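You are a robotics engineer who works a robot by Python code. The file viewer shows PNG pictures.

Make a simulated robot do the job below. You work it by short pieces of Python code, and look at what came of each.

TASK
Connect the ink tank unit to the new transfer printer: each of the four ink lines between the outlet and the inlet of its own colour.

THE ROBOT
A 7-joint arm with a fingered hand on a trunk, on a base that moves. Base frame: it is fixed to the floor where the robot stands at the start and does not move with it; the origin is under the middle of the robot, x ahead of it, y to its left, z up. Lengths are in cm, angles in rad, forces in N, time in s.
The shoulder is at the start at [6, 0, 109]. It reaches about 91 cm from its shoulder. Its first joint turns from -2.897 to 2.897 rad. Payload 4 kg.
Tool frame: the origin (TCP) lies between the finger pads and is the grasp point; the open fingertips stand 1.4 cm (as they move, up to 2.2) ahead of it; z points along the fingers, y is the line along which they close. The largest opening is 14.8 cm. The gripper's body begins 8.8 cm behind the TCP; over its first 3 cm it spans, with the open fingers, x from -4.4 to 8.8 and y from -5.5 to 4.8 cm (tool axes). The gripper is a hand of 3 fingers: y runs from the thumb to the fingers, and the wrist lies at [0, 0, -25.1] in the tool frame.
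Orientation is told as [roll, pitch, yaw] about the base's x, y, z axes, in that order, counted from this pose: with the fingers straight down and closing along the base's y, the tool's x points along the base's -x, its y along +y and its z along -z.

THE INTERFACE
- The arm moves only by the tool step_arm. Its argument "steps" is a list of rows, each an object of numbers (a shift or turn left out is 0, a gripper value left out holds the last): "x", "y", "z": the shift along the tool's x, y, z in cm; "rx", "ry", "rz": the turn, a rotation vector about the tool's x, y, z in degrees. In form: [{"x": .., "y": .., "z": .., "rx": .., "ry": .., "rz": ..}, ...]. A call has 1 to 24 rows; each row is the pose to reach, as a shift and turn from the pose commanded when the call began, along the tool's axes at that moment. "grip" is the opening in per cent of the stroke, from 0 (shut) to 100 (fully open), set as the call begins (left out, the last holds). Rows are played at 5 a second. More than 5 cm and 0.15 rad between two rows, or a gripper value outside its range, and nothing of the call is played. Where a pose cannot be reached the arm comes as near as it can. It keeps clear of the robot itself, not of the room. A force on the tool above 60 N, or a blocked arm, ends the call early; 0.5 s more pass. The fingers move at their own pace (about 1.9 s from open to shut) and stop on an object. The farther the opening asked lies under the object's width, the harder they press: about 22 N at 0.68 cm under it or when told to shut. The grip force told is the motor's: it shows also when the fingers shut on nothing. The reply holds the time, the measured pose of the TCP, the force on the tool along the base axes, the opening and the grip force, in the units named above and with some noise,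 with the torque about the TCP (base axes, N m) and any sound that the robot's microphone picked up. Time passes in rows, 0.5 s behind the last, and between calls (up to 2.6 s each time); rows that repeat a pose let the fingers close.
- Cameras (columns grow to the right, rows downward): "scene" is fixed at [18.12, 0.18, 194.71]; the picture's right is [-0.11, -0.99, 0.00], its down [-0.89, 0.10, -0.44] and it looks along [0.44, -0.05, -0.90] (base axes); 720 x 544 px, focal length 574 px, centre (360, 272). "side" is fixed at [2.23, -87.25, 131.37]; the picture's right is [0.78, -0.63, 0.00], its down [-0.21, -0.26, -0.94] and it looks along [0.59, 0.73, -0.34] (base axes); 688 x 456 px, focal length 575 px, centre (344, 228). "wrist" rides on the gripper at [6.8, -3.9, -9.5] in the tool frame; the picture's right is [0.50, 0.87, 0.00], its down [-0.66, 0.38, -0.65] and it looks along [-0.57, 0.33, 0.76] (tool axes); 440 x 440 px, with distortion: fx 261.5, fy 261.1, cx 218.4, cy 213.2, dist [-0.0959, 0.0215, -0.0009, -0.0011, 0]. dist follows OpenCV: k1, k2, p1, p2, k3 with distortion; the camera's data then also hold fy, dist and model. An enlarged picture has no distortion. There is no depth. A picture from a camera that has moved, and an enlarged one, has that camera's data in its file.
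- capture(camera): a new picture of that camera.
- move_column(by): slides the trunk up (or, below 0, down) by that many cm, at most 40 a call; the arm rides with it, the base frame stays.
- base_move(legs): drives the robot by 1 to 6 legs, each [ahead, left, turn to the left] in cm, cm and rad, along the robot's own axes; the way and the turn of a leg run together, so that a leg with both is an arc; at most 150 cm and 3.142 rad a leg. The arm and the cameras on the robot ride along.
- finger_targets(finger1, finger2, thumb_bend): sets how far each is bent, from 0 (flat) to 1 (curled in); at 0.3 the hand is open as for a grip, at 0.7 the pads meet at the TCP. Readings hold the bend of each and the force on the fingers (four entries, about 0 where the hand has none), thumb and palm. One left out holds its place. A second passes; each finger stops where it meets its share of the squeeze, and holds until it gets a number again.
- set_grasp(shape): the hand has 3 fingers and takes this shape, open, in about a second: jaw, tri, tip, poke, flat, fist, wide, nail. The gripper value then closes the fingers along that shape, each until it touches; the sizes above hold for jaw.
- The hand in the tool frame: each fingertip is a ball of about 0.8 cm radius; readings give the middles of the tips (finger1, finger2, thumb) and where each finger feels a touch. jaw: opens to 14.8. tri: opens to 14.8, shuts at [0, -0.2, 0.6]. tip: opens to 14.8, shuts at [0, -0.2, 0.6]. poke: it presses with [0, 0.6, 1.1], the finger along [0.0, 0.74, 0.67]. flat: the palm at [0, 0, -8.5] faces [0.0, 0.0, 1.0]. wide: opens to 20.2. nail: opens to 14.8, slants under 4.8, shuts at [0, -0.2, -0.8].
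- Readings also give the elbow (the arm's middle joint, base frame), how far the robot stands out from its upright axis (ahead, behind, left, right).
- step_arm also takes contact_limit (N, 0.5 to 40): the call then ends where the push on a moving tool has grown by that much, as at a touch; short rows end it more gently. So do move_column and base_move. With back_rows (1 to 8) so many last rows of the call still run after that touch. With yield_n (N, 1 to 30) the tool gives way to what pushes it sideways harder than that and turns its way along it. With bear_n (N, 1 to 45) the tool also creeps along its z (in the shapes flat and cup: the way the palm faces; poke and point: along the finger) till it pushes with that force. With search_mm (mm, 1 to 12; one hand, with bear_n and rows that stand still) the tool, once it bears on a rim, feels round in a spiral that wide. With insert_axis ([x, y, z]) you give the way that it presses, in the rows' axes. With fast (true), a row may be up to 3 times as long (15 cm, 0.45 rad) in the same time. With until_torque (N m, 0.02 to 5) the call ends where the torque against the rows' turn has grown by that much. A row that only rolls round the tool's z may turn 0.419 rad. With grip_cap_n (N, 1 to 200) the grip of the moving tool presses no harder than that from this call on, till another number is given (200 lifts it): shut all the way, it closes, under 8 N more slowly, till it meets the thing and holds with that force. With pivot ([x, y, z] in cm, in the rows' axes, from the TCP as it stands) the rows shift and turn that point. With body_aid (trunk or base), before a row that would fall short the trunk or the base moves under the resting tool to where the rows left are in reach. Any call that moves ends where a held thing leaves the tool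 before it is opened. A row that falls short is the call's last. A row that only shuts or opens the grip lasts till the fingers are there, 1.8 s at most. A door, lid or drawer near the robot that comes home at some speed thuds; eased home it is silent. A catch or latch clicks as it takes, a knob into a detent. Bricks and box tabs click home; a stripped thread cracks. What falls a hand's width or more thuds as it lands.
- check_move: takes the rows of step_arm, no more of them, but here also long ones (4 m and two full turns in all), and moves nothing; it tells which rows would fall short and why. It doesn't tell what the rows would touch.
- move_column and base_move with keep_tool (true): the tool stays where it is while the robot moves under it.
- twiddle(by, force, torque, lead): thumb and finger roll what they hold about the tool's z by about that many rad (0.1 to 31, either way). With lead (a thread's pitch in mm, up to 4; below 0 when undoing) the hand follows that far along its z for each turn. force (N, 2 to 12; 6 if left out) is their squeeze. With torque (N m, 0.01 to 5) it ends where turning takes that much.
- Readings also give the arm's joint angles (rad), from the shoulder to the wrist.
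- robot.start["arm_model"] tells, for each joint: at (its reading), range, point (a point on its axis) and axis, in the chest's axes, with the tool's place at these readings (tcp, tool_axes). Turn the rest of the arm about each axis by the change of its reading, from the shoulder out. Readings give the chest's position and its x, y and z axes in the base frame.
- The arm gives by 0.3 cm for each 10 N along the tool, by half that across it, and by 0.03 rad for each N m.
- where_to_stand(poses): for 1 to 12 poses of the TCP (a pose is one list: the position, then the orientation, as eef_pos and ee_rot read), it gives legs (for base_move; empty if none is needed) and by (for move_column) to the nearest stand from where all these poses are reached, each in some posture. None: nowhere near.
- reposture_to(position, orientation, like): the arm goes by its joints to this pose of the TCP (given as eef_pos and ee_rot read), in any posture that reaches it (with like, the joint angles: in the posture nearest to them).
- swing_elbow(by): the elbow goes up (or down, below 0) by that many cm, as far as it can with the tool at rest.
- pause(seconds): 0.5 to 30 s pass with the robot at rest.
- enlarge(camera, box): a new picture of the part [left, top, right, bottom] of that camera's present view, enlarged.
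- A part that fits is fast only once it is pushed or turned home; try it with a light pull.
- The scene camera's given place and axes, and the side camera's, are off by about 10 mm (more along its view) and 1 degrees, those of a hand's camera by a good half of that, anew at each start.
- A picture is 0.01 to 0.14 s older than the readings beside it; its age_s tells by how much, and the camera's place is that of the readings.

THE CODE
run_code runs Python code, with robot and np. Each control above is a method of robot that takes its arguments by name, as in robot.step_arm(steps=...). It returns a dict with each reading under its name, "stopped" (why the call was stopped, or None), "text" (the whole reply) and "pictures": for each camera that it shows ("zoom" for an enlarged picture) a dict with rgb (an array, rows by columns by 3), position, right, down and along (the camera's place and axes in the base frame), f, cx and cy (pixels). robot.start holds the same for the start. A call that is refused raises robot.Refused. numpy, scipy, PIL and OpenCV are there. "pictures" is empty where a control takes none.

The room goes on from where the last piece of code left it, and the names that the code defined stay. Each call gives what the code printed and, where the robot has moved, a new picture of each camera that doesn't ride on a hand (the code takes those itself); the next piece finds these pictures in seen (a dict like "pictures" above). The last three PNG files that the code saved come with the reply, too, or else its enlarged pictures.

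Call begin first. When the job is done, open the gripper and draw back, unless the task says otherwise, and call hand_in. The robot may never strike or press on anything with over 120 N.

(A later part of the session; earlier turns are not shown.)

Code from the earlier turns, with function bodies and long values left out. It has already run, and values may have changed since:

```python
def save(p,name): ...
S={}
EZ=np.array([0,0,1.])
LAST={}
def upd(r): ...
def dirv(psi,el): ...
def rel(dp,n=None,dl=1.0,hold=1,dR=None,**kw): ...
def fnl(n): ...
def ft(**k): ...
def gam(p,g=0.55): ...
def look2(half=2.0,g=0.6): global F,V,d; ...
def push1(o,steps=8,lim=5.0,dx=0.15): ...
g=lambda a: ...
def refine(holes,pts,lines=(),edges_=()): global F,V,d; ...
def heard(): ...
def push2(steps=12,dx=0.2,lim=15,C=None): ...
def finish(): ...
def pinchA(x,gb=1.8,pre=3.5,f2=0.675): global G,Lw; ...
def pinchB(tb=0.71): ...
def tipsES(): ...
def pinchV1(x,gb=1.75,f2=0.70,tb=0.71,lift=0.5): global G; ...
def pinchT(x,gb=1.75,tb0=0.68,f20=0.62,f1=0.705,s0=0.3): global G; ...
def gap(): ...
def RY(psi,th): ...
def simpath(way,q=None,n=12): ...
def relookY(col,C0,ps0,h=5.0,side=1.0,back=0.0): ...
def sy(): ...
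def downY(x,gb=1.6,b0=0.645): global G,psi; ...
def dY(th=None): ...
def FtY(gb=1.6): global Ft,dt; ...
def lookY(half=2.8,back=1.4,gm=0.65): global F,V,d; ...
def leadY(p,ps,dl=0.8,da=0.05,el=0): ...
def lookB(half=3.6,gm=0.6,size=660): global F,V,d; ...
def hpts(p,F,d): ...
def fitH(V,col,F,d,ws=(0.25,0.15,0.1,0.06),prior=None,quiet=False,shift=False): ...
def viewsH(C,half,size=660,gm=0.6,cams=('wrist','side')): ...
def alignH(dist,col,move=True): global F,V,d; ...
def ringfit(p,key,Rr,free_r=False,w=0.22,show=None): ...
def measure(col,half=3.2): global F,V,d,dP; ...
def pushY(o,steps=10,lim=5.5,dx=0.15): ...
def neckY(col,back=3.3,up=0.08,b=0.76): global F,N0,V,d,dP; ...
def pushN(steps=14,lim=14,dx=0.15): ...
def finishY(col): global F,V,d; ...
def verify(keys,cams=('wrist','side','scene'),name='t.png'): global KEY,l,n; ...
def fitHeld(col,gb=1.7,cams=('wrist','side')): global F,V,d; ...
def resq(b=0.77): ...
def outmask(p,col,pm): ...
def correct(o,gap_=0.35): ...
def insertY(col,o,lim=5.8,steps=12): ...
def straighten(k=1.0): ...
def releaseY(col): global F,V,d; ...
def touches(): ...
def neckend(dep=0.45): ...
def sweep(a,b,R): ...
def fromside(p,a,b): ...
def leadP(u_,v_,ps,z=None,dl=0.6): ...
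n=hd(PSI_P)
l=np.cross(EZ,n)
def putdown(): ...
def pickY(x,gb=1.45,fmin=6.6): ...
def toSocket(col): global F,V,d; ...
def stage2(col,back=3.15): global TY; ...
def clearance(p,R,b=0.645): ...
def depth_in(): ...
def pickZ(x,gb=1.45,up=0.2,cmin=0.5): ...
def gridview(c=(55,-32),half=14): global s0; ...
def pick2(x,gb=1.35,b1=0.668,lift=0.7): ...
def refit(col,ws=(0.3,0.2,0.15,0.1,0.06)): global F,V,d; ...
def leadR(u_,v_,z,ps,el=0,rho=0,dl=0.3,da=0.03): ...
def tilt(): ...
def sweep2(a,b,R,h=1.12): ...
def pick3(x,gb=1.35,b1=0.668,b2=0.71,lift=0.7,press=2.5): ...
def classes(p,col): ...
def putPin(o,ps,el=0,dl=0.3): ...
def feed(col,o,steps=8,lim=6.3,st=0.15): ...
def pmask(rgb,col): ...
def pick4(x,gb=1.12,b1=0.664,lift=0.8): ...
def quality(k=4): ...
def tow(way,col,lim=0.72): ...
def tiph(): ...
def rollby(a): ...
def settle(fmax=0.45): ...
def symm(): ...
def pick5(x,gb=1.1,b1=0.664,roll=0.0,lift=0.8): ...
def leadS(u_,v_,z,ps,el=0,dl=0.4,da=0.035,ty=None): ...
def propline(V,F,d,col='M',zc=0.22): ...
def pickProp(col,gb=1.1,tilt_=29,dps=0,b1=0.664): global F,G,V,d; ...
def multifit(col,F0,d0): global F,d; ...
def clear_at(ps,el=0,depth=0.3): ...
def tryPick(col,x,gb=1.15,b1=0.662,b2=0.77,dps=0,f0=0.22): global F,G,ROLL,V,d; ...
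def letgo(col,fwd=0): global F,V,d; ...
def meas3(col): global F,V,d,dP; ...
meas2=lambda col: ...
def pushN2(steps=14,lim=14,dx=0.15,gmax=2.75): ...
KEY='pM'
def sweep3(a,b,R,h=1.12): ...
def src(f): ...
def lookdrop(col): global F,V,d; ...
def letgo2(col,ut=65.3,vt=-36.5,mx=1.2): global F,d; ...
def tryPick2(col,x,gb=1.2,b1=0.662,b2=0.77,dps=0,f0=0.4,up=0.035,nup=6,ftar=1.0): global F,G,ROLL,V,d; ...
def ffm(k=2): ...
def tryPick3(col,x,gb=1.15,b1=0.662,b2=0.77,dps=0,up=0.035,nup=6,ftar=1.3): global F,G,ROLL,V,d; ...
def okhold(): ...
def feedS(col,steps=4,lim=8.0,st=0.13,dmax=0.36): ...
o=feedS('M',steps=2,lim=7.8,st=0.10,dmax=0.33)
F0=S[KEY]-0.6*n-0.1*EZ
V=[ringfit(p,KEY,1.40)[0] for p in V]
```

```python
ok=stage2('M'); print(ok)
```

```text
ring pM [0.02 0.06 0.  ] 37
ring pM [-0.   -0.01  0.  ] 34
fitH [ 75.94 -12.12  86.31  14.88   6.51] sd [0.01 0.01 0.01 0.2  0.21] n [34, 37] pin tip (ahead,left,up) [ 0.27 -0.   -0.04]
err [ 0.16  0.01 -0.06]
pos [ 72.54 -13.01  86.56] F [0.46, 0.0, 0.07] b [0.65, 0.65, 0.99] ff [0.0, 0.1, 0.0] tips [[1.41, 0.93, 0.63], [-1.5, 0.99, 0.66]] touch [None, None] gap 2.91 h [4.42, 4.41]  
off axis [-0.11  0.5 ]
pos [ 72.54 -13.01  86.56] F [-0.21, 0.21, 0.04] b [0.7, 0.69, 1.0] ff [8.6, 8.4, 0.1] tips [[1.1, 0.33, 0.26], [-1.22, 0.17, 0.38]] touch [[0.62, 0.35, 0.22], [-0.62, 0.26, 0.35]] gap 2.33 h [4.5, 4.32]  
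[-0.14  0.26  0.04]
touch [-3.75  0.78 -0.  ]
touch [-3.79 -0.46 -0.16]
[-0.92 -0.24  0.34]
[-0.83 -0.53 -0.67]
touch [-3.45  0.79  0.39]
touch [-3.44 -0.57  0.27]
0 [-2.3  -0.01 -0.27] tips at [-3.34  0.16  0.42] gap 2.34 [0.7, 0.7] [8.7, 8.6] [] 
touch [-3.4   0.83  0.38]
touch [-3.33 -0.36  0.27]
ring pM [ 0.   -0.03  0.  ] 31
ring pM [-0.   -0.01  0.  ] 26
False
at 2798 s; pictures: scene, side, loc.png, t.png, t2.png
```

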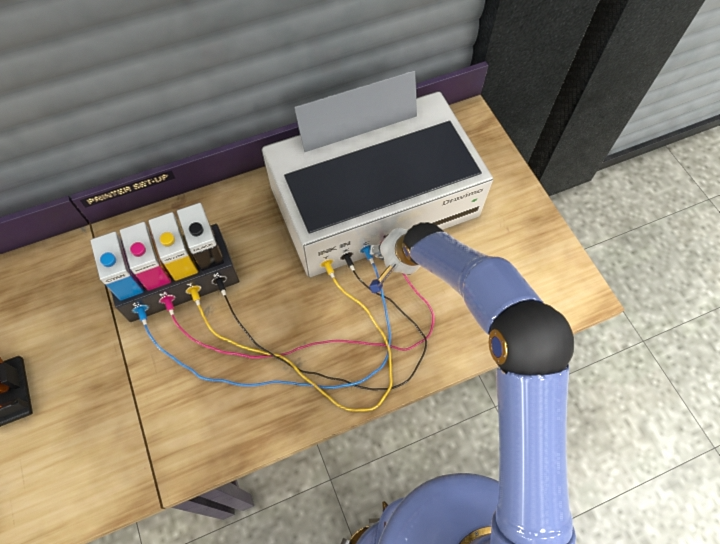

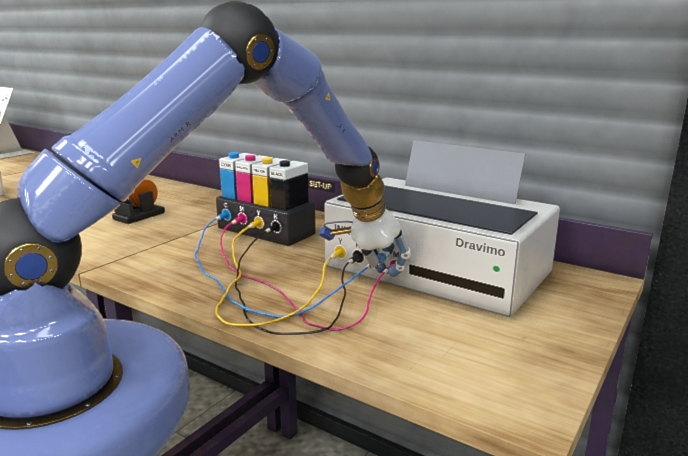

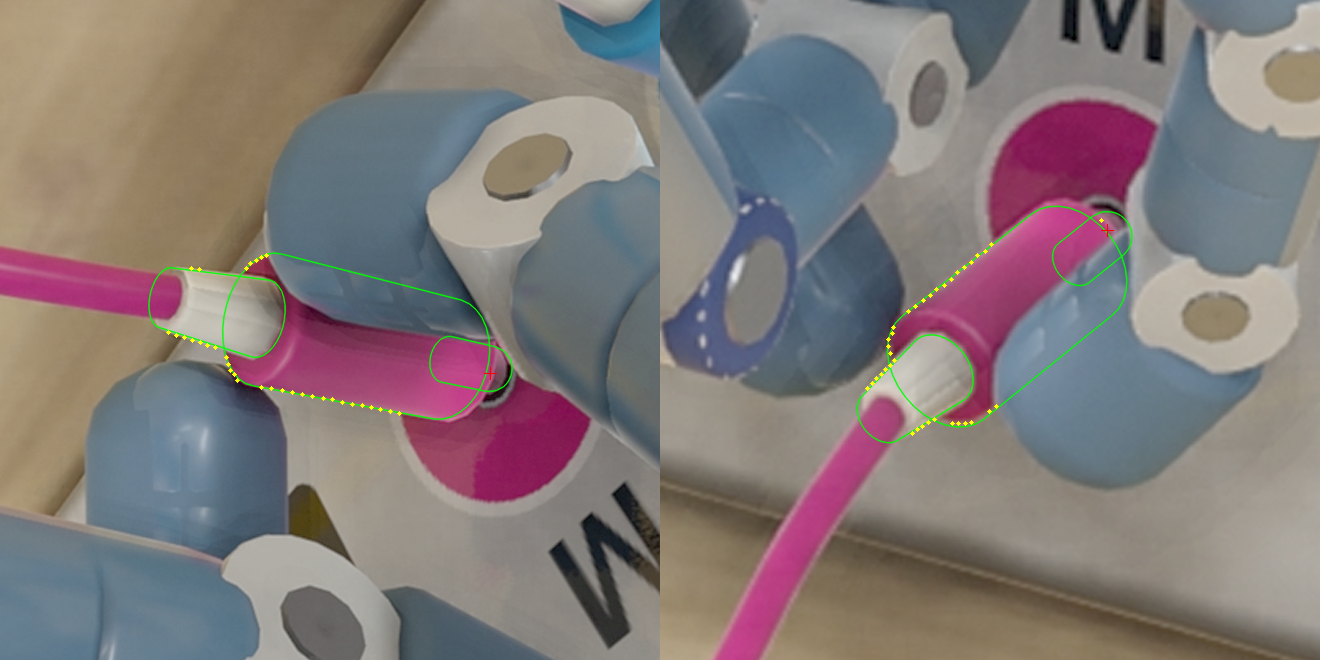

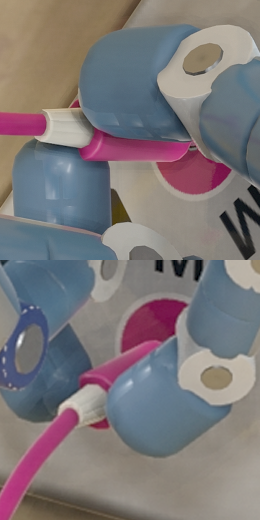

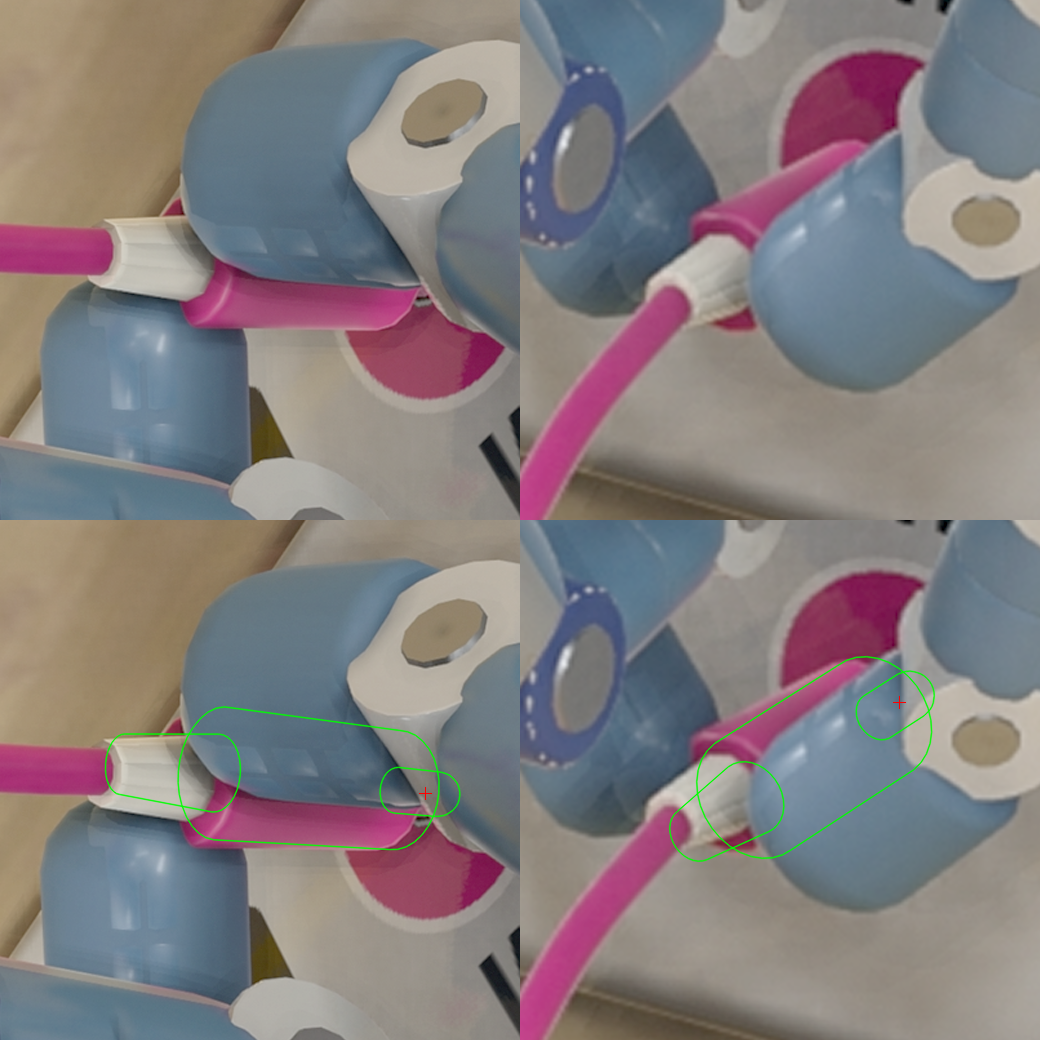

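```python
rel(-0.1*EZ-0.06*l+0.03*n,n=2,hold=2); print(fnl(n))
ok=pushN2(steps=14,lim=13.5); print(ok); touches(); neckend(0.75 if ok else 0.45)
```

```text
[-2.49 -0.18 -0.71]
0 [-3.93 -0.2   0.05] tips at [-3.14 -0.06  0.32] gap 2.29 [9.2, 8.7] [] 
1 [-5.02  0.26 -0.07] tips at [-3.1  -0.21  0.28] gap 2.30 [9.4, 9.1] [] 
2 [-5.44 -0.22  0.17] tips at [-3.08 -0.14  0.39] gap 2.30 [9.3, 9.0] [] 
3 [-6.97 -0.48  0.1 ] tips at [-2.89 -0.02  0.3 ] gap 2.28 [9.4, 9.3] [] 
4 [-8.08 -0.4   0.24] tips at [-3.03 -0.18  0.32] gap 2.30 [9.6, 9.4] [] 
5 [-8.84  0.08  0.38] tips at [-2.91 -0.19  0.25] gap 2.30 [9.8, 9.3] [] 
6 [-9.69  0.02  0.27] tips at [-2.91 -0.25  0.49] gap 2.31 [10.1, 9.6] [] 
7 [-11.34   0.23   0.94] tips at [-2.83 -0.33  0.41] gap 2.30 [10.4, 9.8] [] 
8 [-11.38  -0.1    1.15] tips at [-2.86 -0.2   0.34] gap 2.30 [10.4, 10.0] [] 
9 [-12.56   0.4    0.45] tips at [-2.78 -0.21  0.37] gap 2.16 [10.7, 9.8] [] 
10 [-12.86  -0.68   0.51] tips at [-2.54 -0.16  0.29] gap 2.16 [10.7, 10.2] [] 
11 [-8.99 -0.09 -0.25] tips at [-2.46 -0.21  0.42] gap 2.16 [10.3, 9.4] ['heard: snap'] 
12 [-11.96  -0.08   0.12] tips at [-2.38 -0.14  0.34] gap 2.16 [10.5, 9.7] [] 
True
touch [-2.42  0.49  0.19]
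touch [-2.23 -0.76  0.22]
ring pM [-0.06  0.02 -0.  ] 23
ring pM [-0.   -0.01  0.  ] 38
at 2815 s; pictures: scene, side, t.png, t2.png
```

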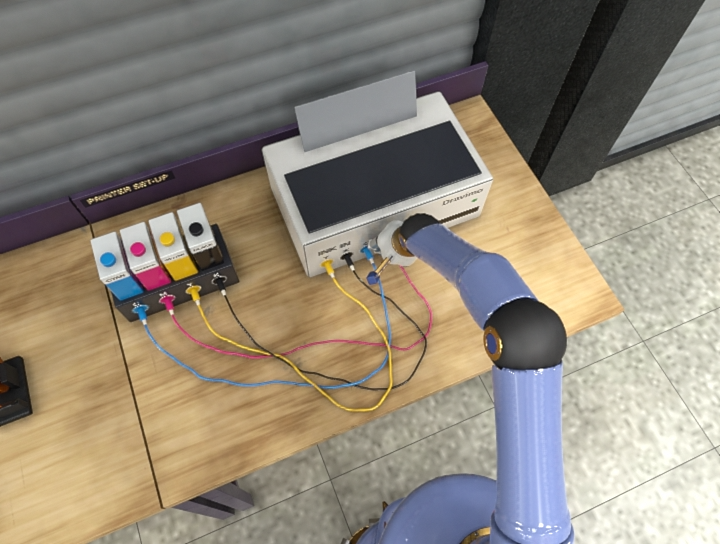

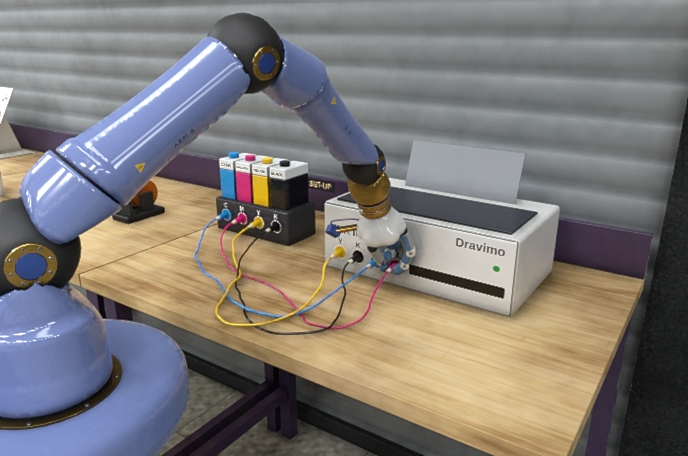

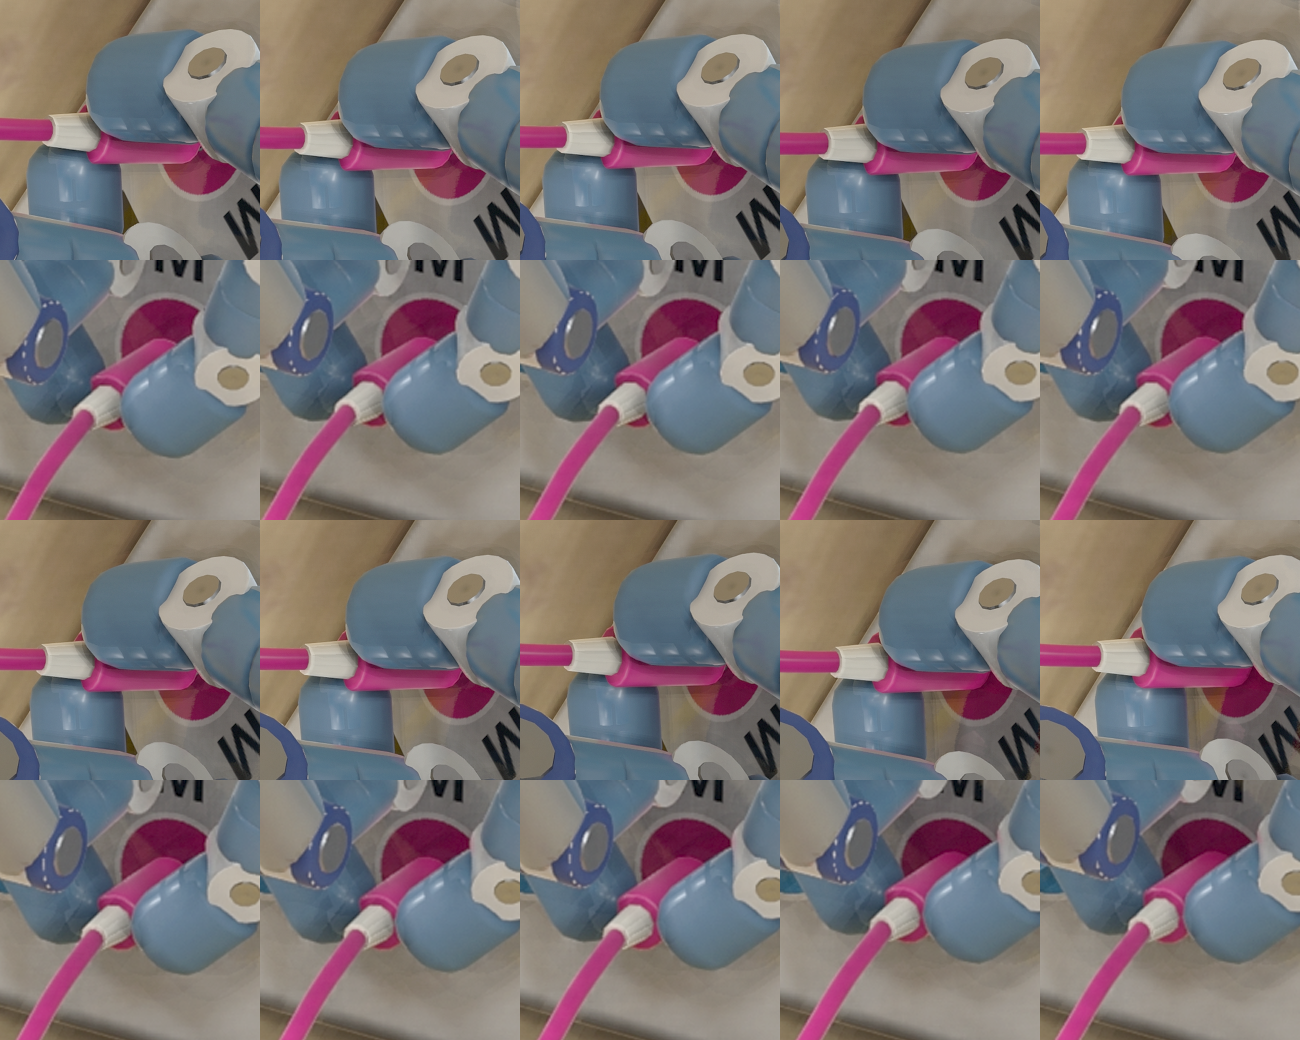

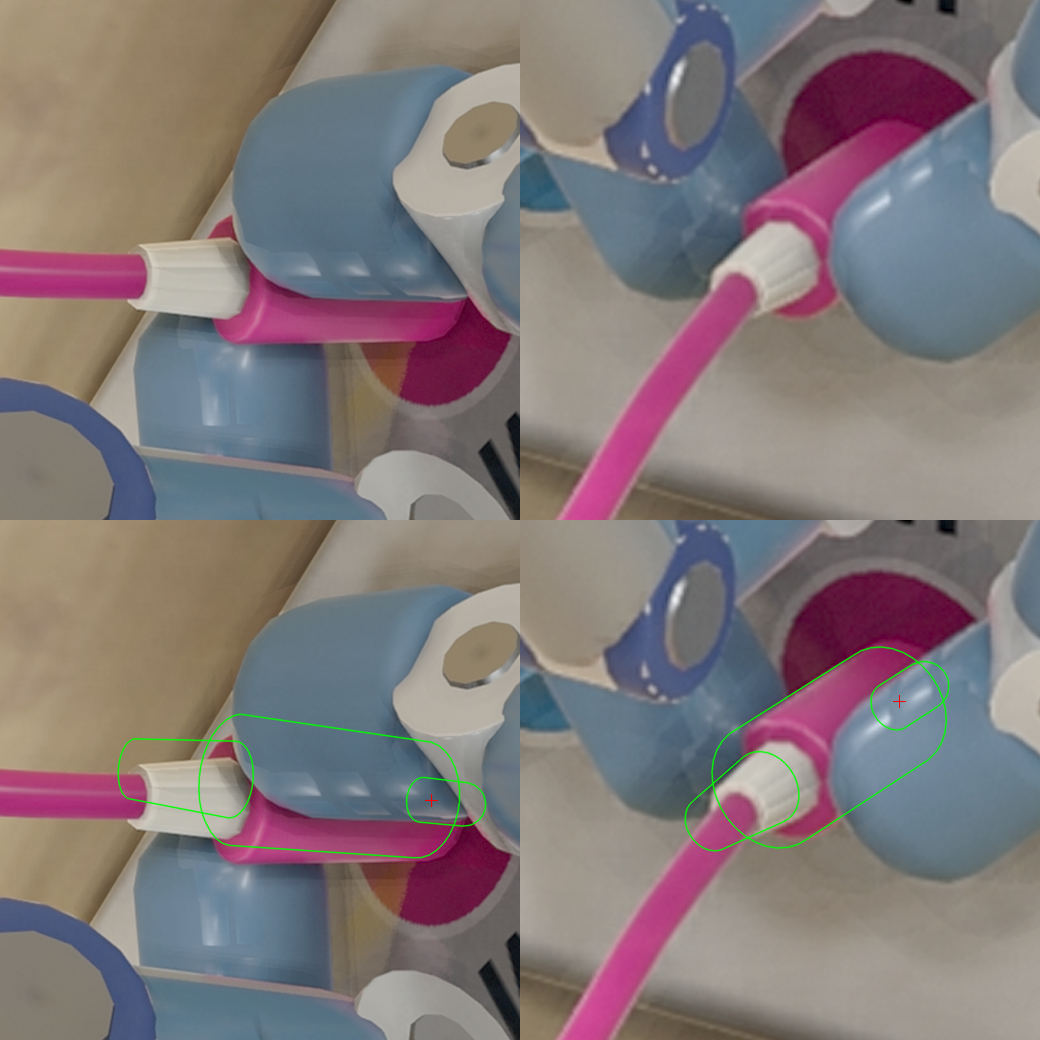

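```python
finishY('M'); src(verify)
```

```text
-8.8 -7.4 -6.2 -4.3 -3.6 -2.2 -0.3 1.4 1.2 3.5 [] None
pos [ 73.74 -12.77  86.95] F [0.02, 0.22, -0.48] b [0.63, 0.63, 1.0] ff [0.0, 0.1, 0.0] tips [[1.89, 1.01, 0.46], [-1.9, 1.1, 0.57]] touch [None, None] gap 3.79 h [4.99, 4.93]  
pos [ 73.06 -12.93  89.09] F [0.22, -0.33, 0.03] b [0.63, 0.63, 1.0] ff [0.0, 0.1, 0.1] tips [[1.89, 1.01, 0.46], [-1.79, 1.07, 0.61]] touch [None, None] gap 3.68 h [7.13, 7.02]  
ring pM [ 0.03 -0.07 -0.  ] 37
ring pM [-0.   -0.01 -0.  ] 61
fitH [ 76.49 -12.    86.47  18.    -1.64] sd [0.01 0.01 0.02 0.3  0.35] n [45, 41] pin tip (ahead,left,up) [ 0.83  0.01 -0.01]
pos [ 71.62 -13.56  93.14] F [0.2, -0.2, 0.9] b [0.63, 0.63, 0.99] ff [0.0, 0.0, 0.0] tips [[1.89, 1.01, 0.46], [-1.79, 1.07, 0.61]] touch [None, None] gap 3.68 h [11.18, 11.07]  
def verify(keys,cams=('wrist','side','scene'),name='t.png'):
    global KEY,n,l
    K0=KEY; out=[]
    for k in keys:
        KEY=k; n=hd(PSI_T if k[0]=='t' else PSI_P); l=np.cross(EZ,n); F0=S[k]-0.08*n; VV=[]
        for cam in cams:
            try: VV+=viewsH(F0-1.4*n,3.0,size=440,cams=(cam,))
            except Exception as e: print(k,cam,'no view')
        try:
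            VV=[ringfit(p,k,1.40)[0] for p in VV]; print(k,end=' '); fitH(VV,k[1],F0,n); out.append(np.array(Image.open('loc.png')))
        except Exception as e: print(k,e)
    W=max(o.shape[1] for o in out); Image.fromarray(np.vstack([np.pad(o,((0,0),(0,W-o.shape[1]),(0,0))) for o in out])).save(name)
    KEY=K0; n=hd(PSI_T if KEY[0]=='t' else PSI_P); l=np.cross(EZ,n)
at 2832 s; pictures: scene, side, loc.png
```

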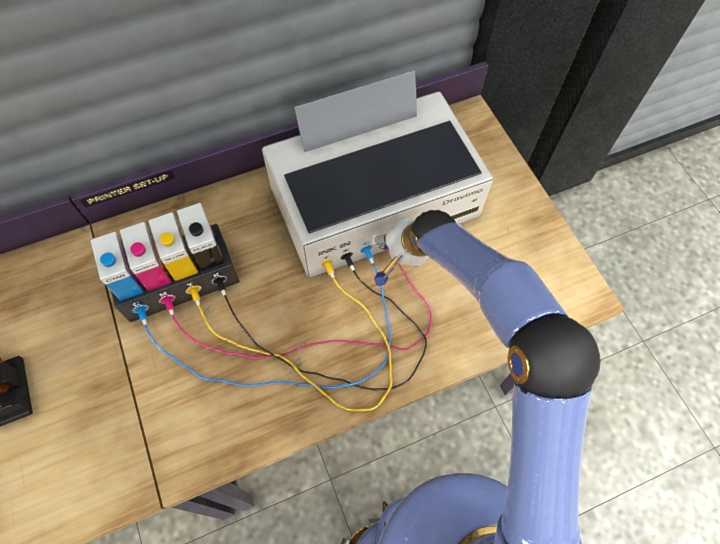

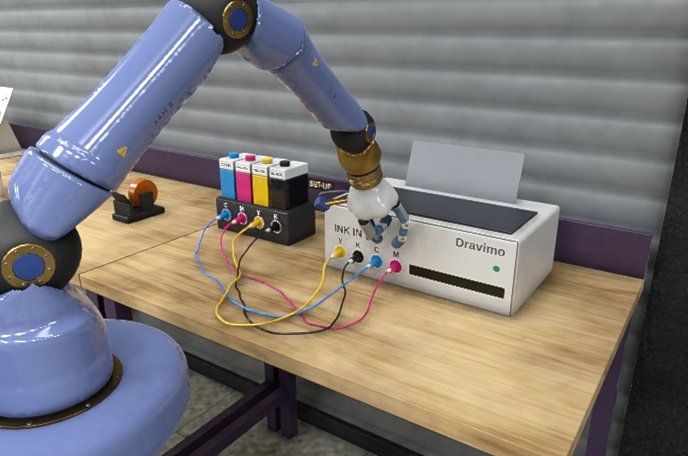

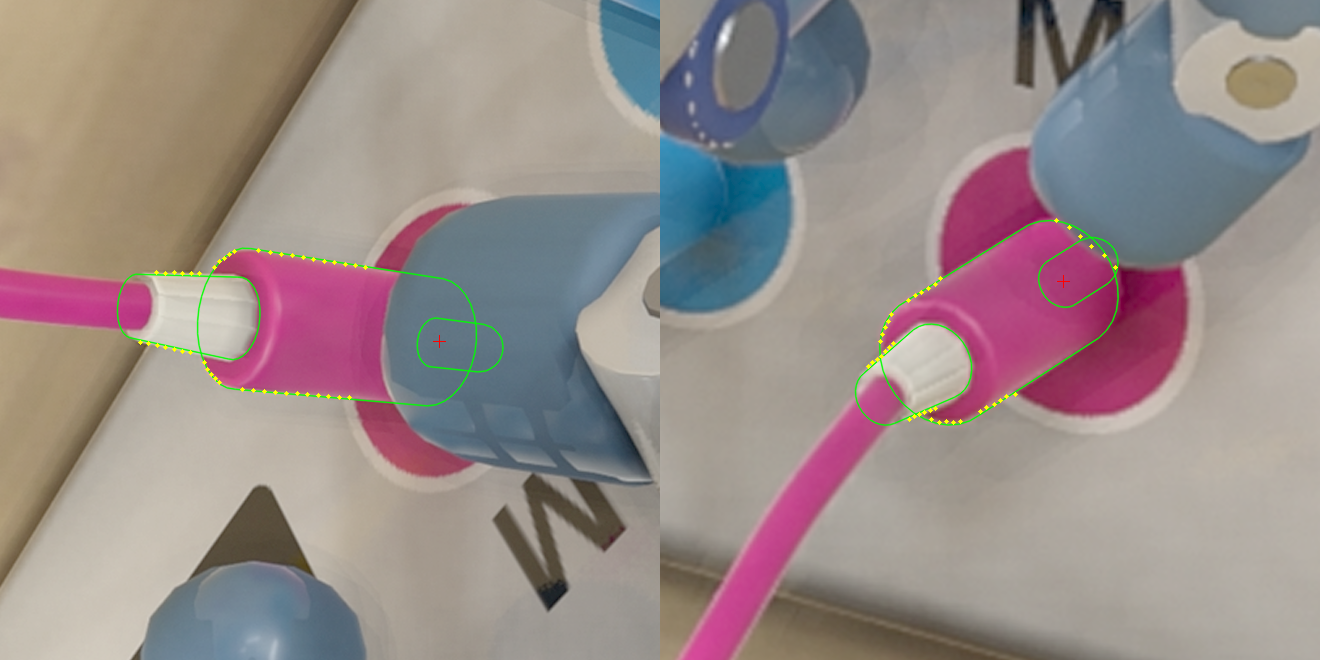

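```python
rel(-1.5*n+1.0*EZ+2.0*l,dl=1,contact_limit=3); upd(robot.pause(seconds=0.5)); save(robot.capture(camera='wrist')['pictures']['wrist'],'w.png')
verify(['pY','pK','pC','pM'])
```

```text
pY wrist no view
ring pY [ 0.01 -0.   -0.  ] 77
ring pY [-0.02 -0.01 -0.  ] 78
pY fitH [72.67  0.96 86.47 17.58  1.41] sd [0.01 0.01 0.02 0.17 0.37] n [36, 54] pin tip (ahead,left,up) [0.82 0.01 0.03]
ring pK [ 0.05 -0.05  0.  ] 76
ring pK [ 0.   -0.01  0.  ] 81
ring pK [-0.02 -0.01  0.  ] 78
pK fitH [73.97 -3.36 86.41 17.29  0.46] sd [0.01 0.01 0.02 0.22 0.43] n [46, 39, 53] pin tip (ahead,left,up) [ 0.85 -0.   -0.05]
ring pC [ 0.03 -0.02  0.  ] 74
ring pC [ 0. -0. -0.] 81
ring pC [-0.01 -0.01 -0.  ] 41
pC fitH [75.22 -7.66 86.44 16.23  0.45] sd [0.01 0.   0.01 0.11 0.19] n [54, 40, 44] pin tip (ahead,left,up) [ 0.84  0.01 -0.01]
ring pM [ 0.01 -0.01  0.  ] 63
ring pM [-0.   -0.01 -0.  ] 84
ring: too few
pM fitH [ 76.48 -12.01  86.48  18.01  -1.54] sd [0.01 0.01 0.02 0.25 0.33] n [47, 34, 0] pin tip (ahead,left,up) [ 0.82  0.01 -0.  ]
at 2834 s; pictures: scene, side, w.png, loc.png, t.png
```

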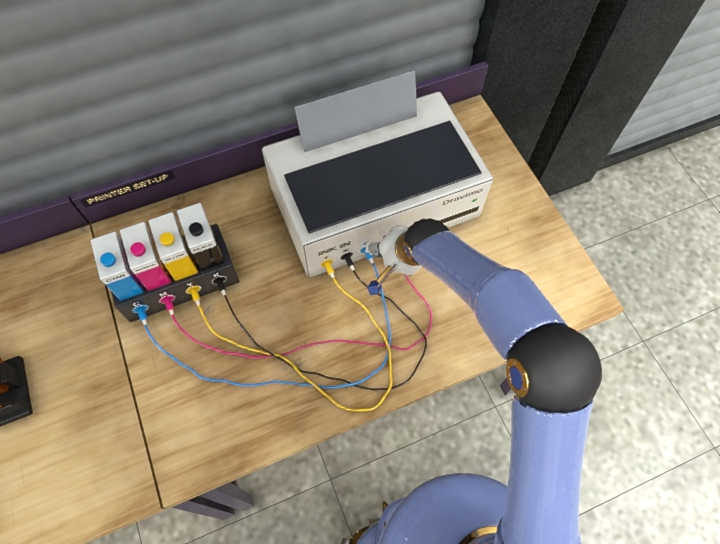

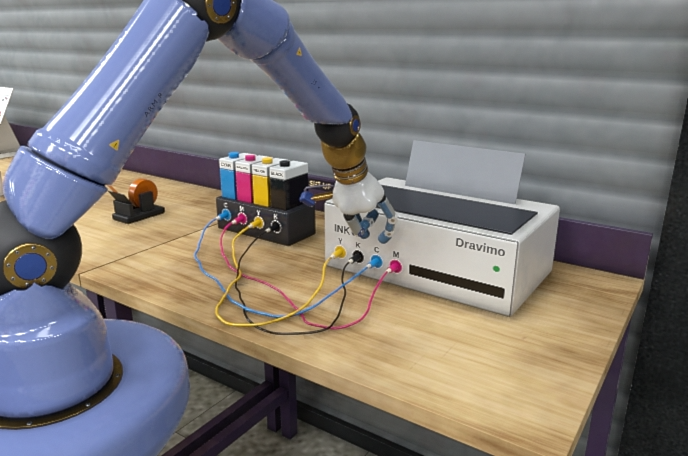

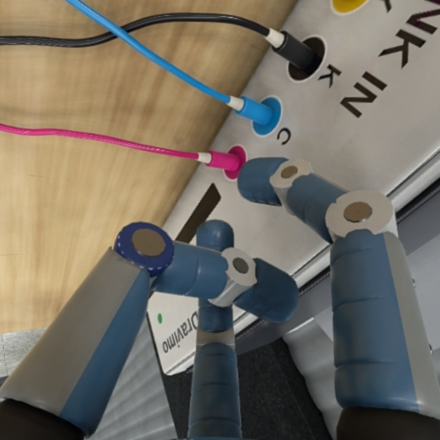

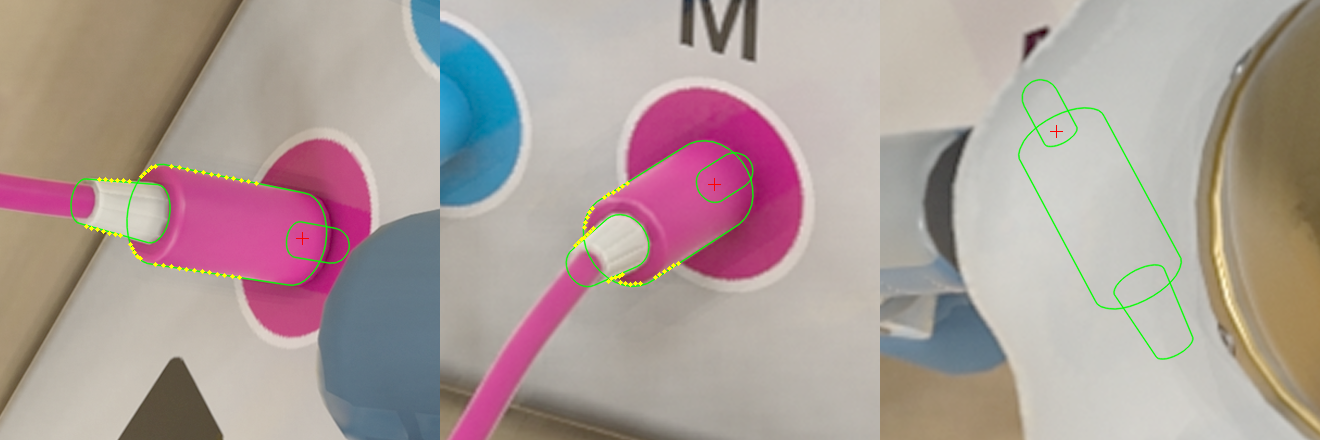

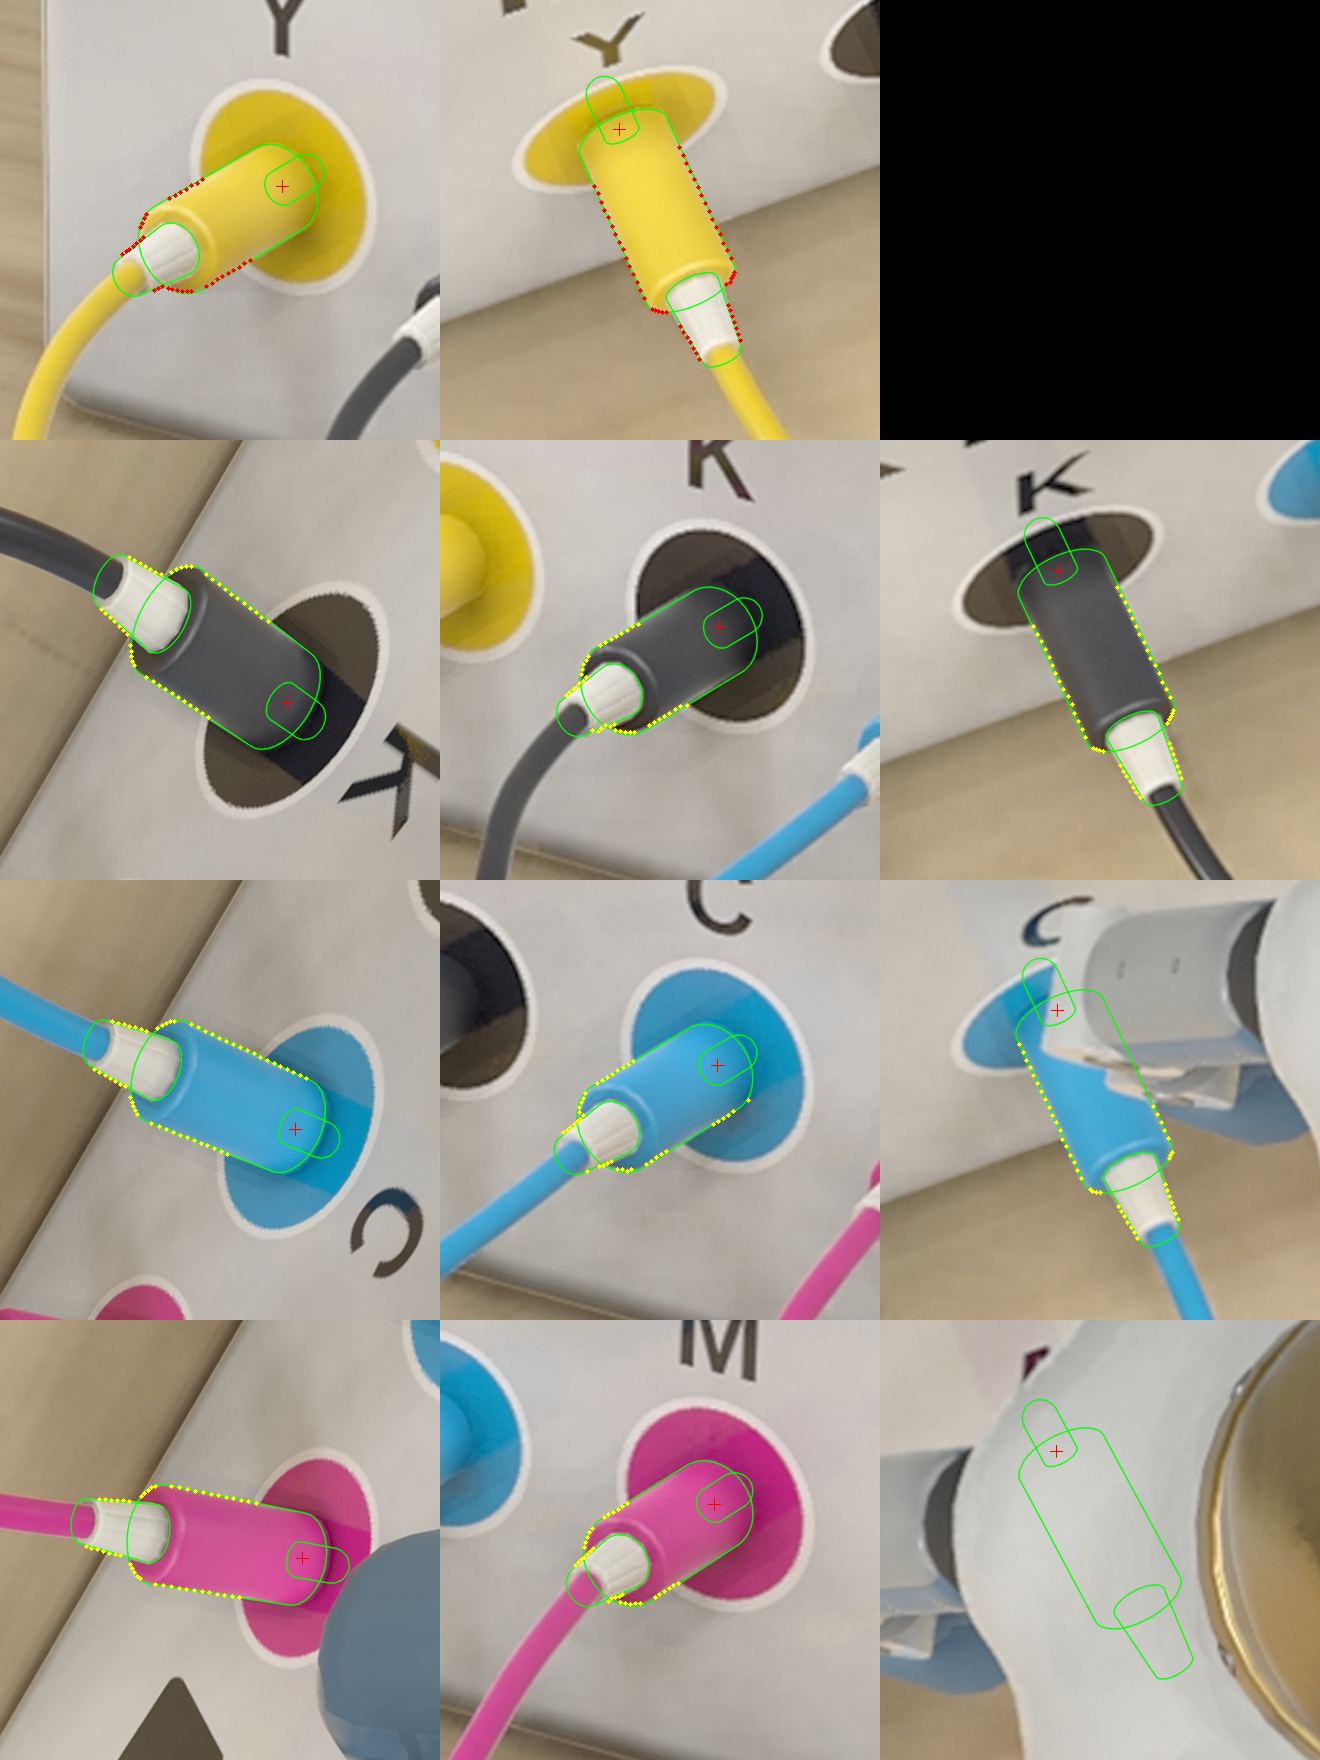

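```python
rel(-12*n+10*EZ,dl=2,contact_limit=5); rel(-5*n+5*EZ-10*l,dl=2,contact_limit=5); sy()
upd(robot.set_grasp(shape='jaw')); upd(robot.pause(seconds=2)); print(LAST['opening'],LAST['eef_pos'],LAST['mean force'],LAST['finger forces'])
verify(['tC','tM','tY','tK'],cams=('side','scene'))
```

```text
pos [ 56.16 -26.58 109.13] F [0.6, -0.5, 0.0] b [0.63, 0.63, 1.0] ff [0.0, 0.0, 0.0] tips [[1.89, 1.01, 0.46], [-1.79, 1.07, 0.61]] touch [None, None] gap 3.68 h [27.17, 27.06]  
14.71 [56.17, -26.54, 109.13] [-0.07, -0.08, -0.11] [0.0, 0.0, 0.1, 0.0, 0.0, 0.0]
ring tC [ 0.01 -0.01  0.  ] 78
ring tC [-0.01 -0.02  0.  ] 77
tC fitH [66.04 39.23 86.46 18.14  1.79] sd [0.01 0.01 0.01 0.17 0.26] n [36, 56] pin tip (ahead,left,up) [0.81 0.   0.03]
ring tM [ 0.01 -0.01  0.  ] 77
ring tM [-0.01 -0.01  0.  ] 78
tM fitH [67.62 33.95 86.45 18.47  1.75] sd [0.01 0.01 0.01 0.22 0.34] n [41, 54] pin tip (ahead,left,up) [0.76 0.01 0.02]
ring tY [ 0.01 -0.   -0.  ] 77
ring tY [-0.01 -0.01 -0.  ] 77
tY fitH [69.26 28.72 86.45 17.59  1.87] sd [0.01 0.01 0.01 0.16 0.28] n [40, 53] pin tip (ahead,left,up) [0.78 0.   0.03]
ring tK [ 0.01 -0.   -0.  ] 78
ring tK [-0.02 -0.01  0.  ] 77
tK fitH [70.95 23.46 86.46 17.47  1.33] sd [0.01 0.02 0.03 0.45 0.61] n [12, 32] pin tip (ahead,left,up) [0.85 0.   0.02]
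at 2849 s; pictures: scene, side, loc.png, t.png
```

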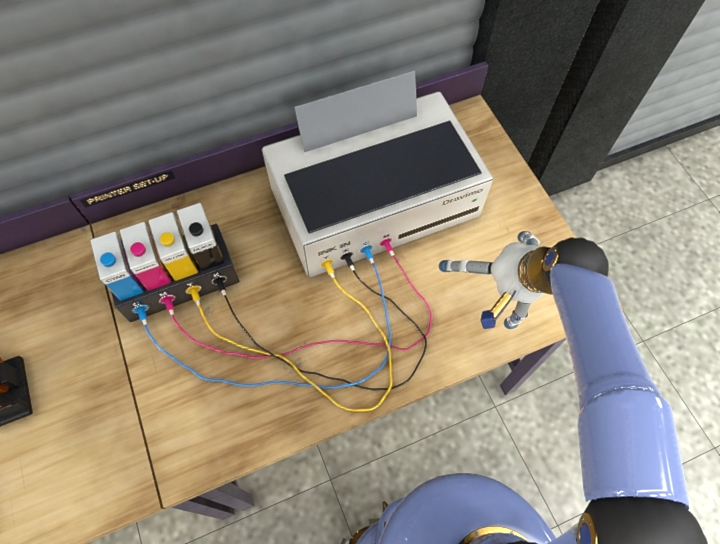

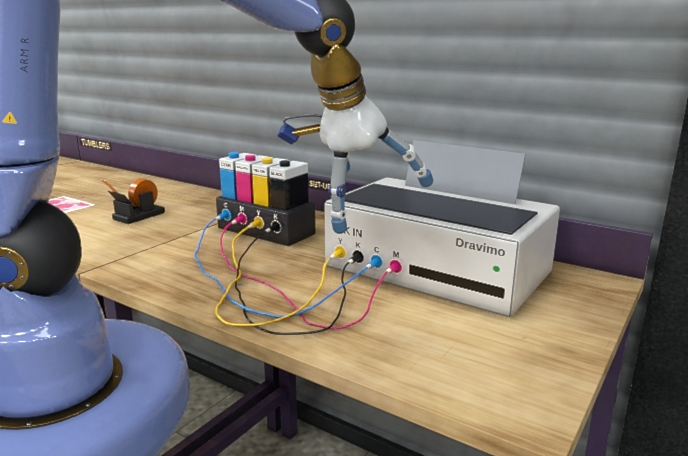

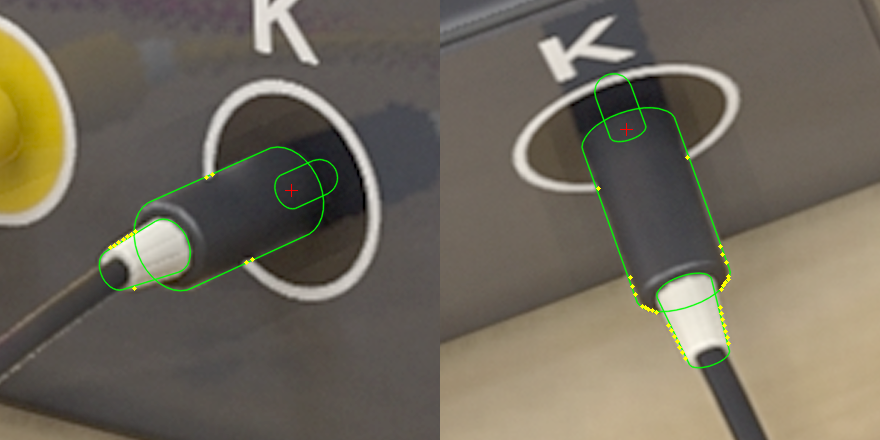

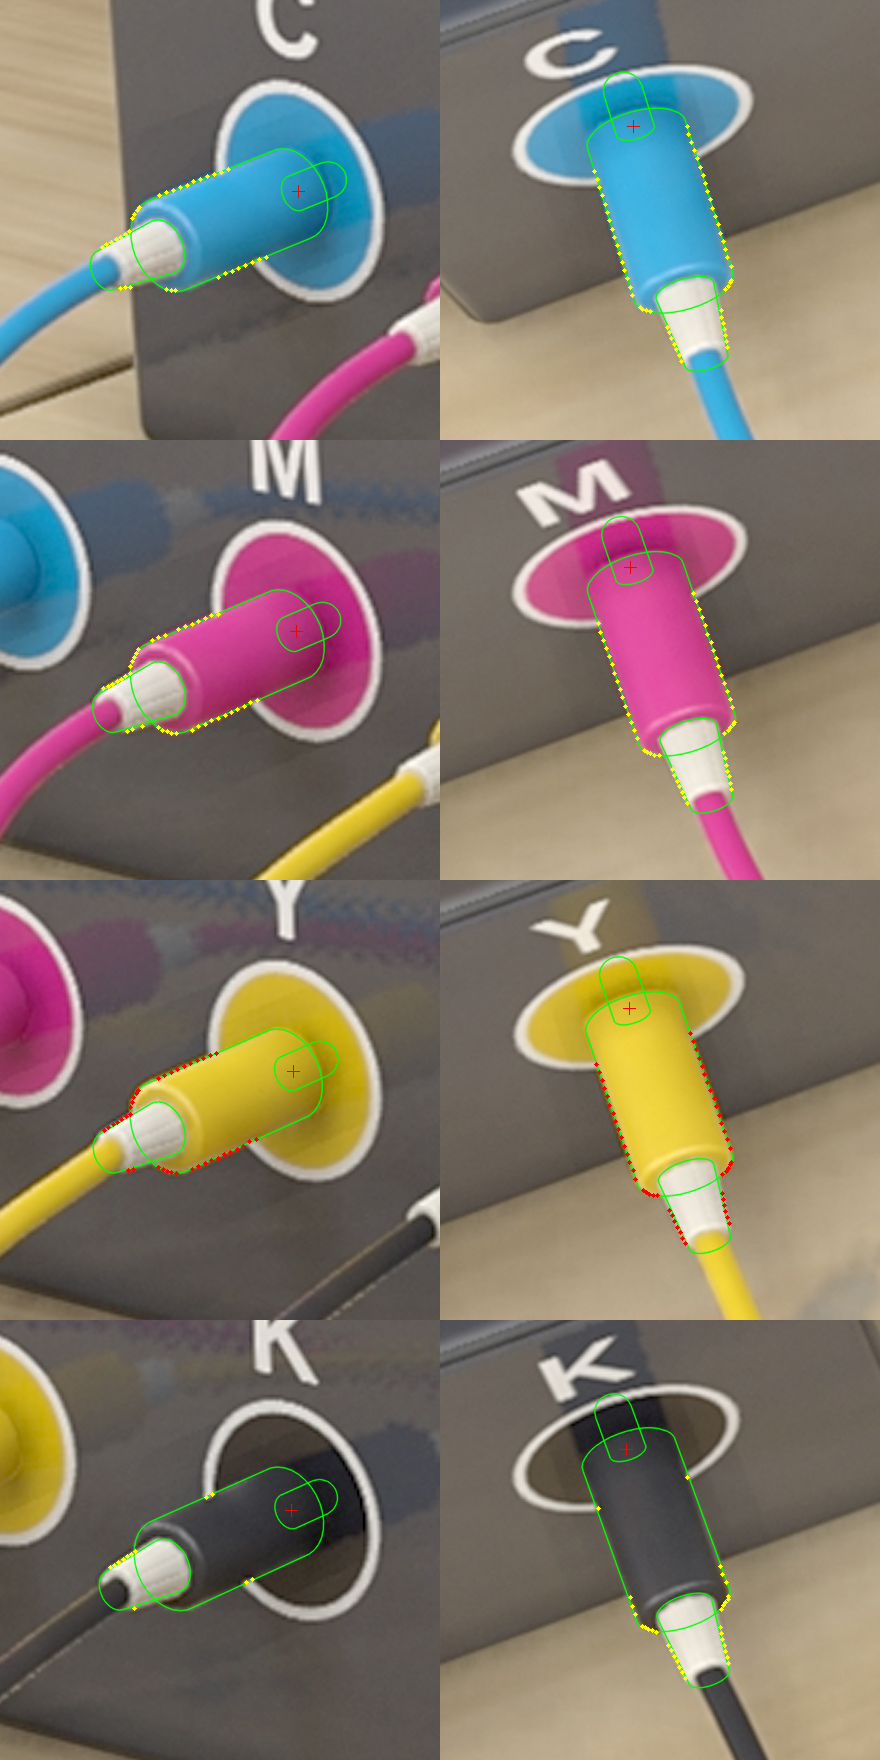

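Request:
hand_in()

```text
Handed in.
```

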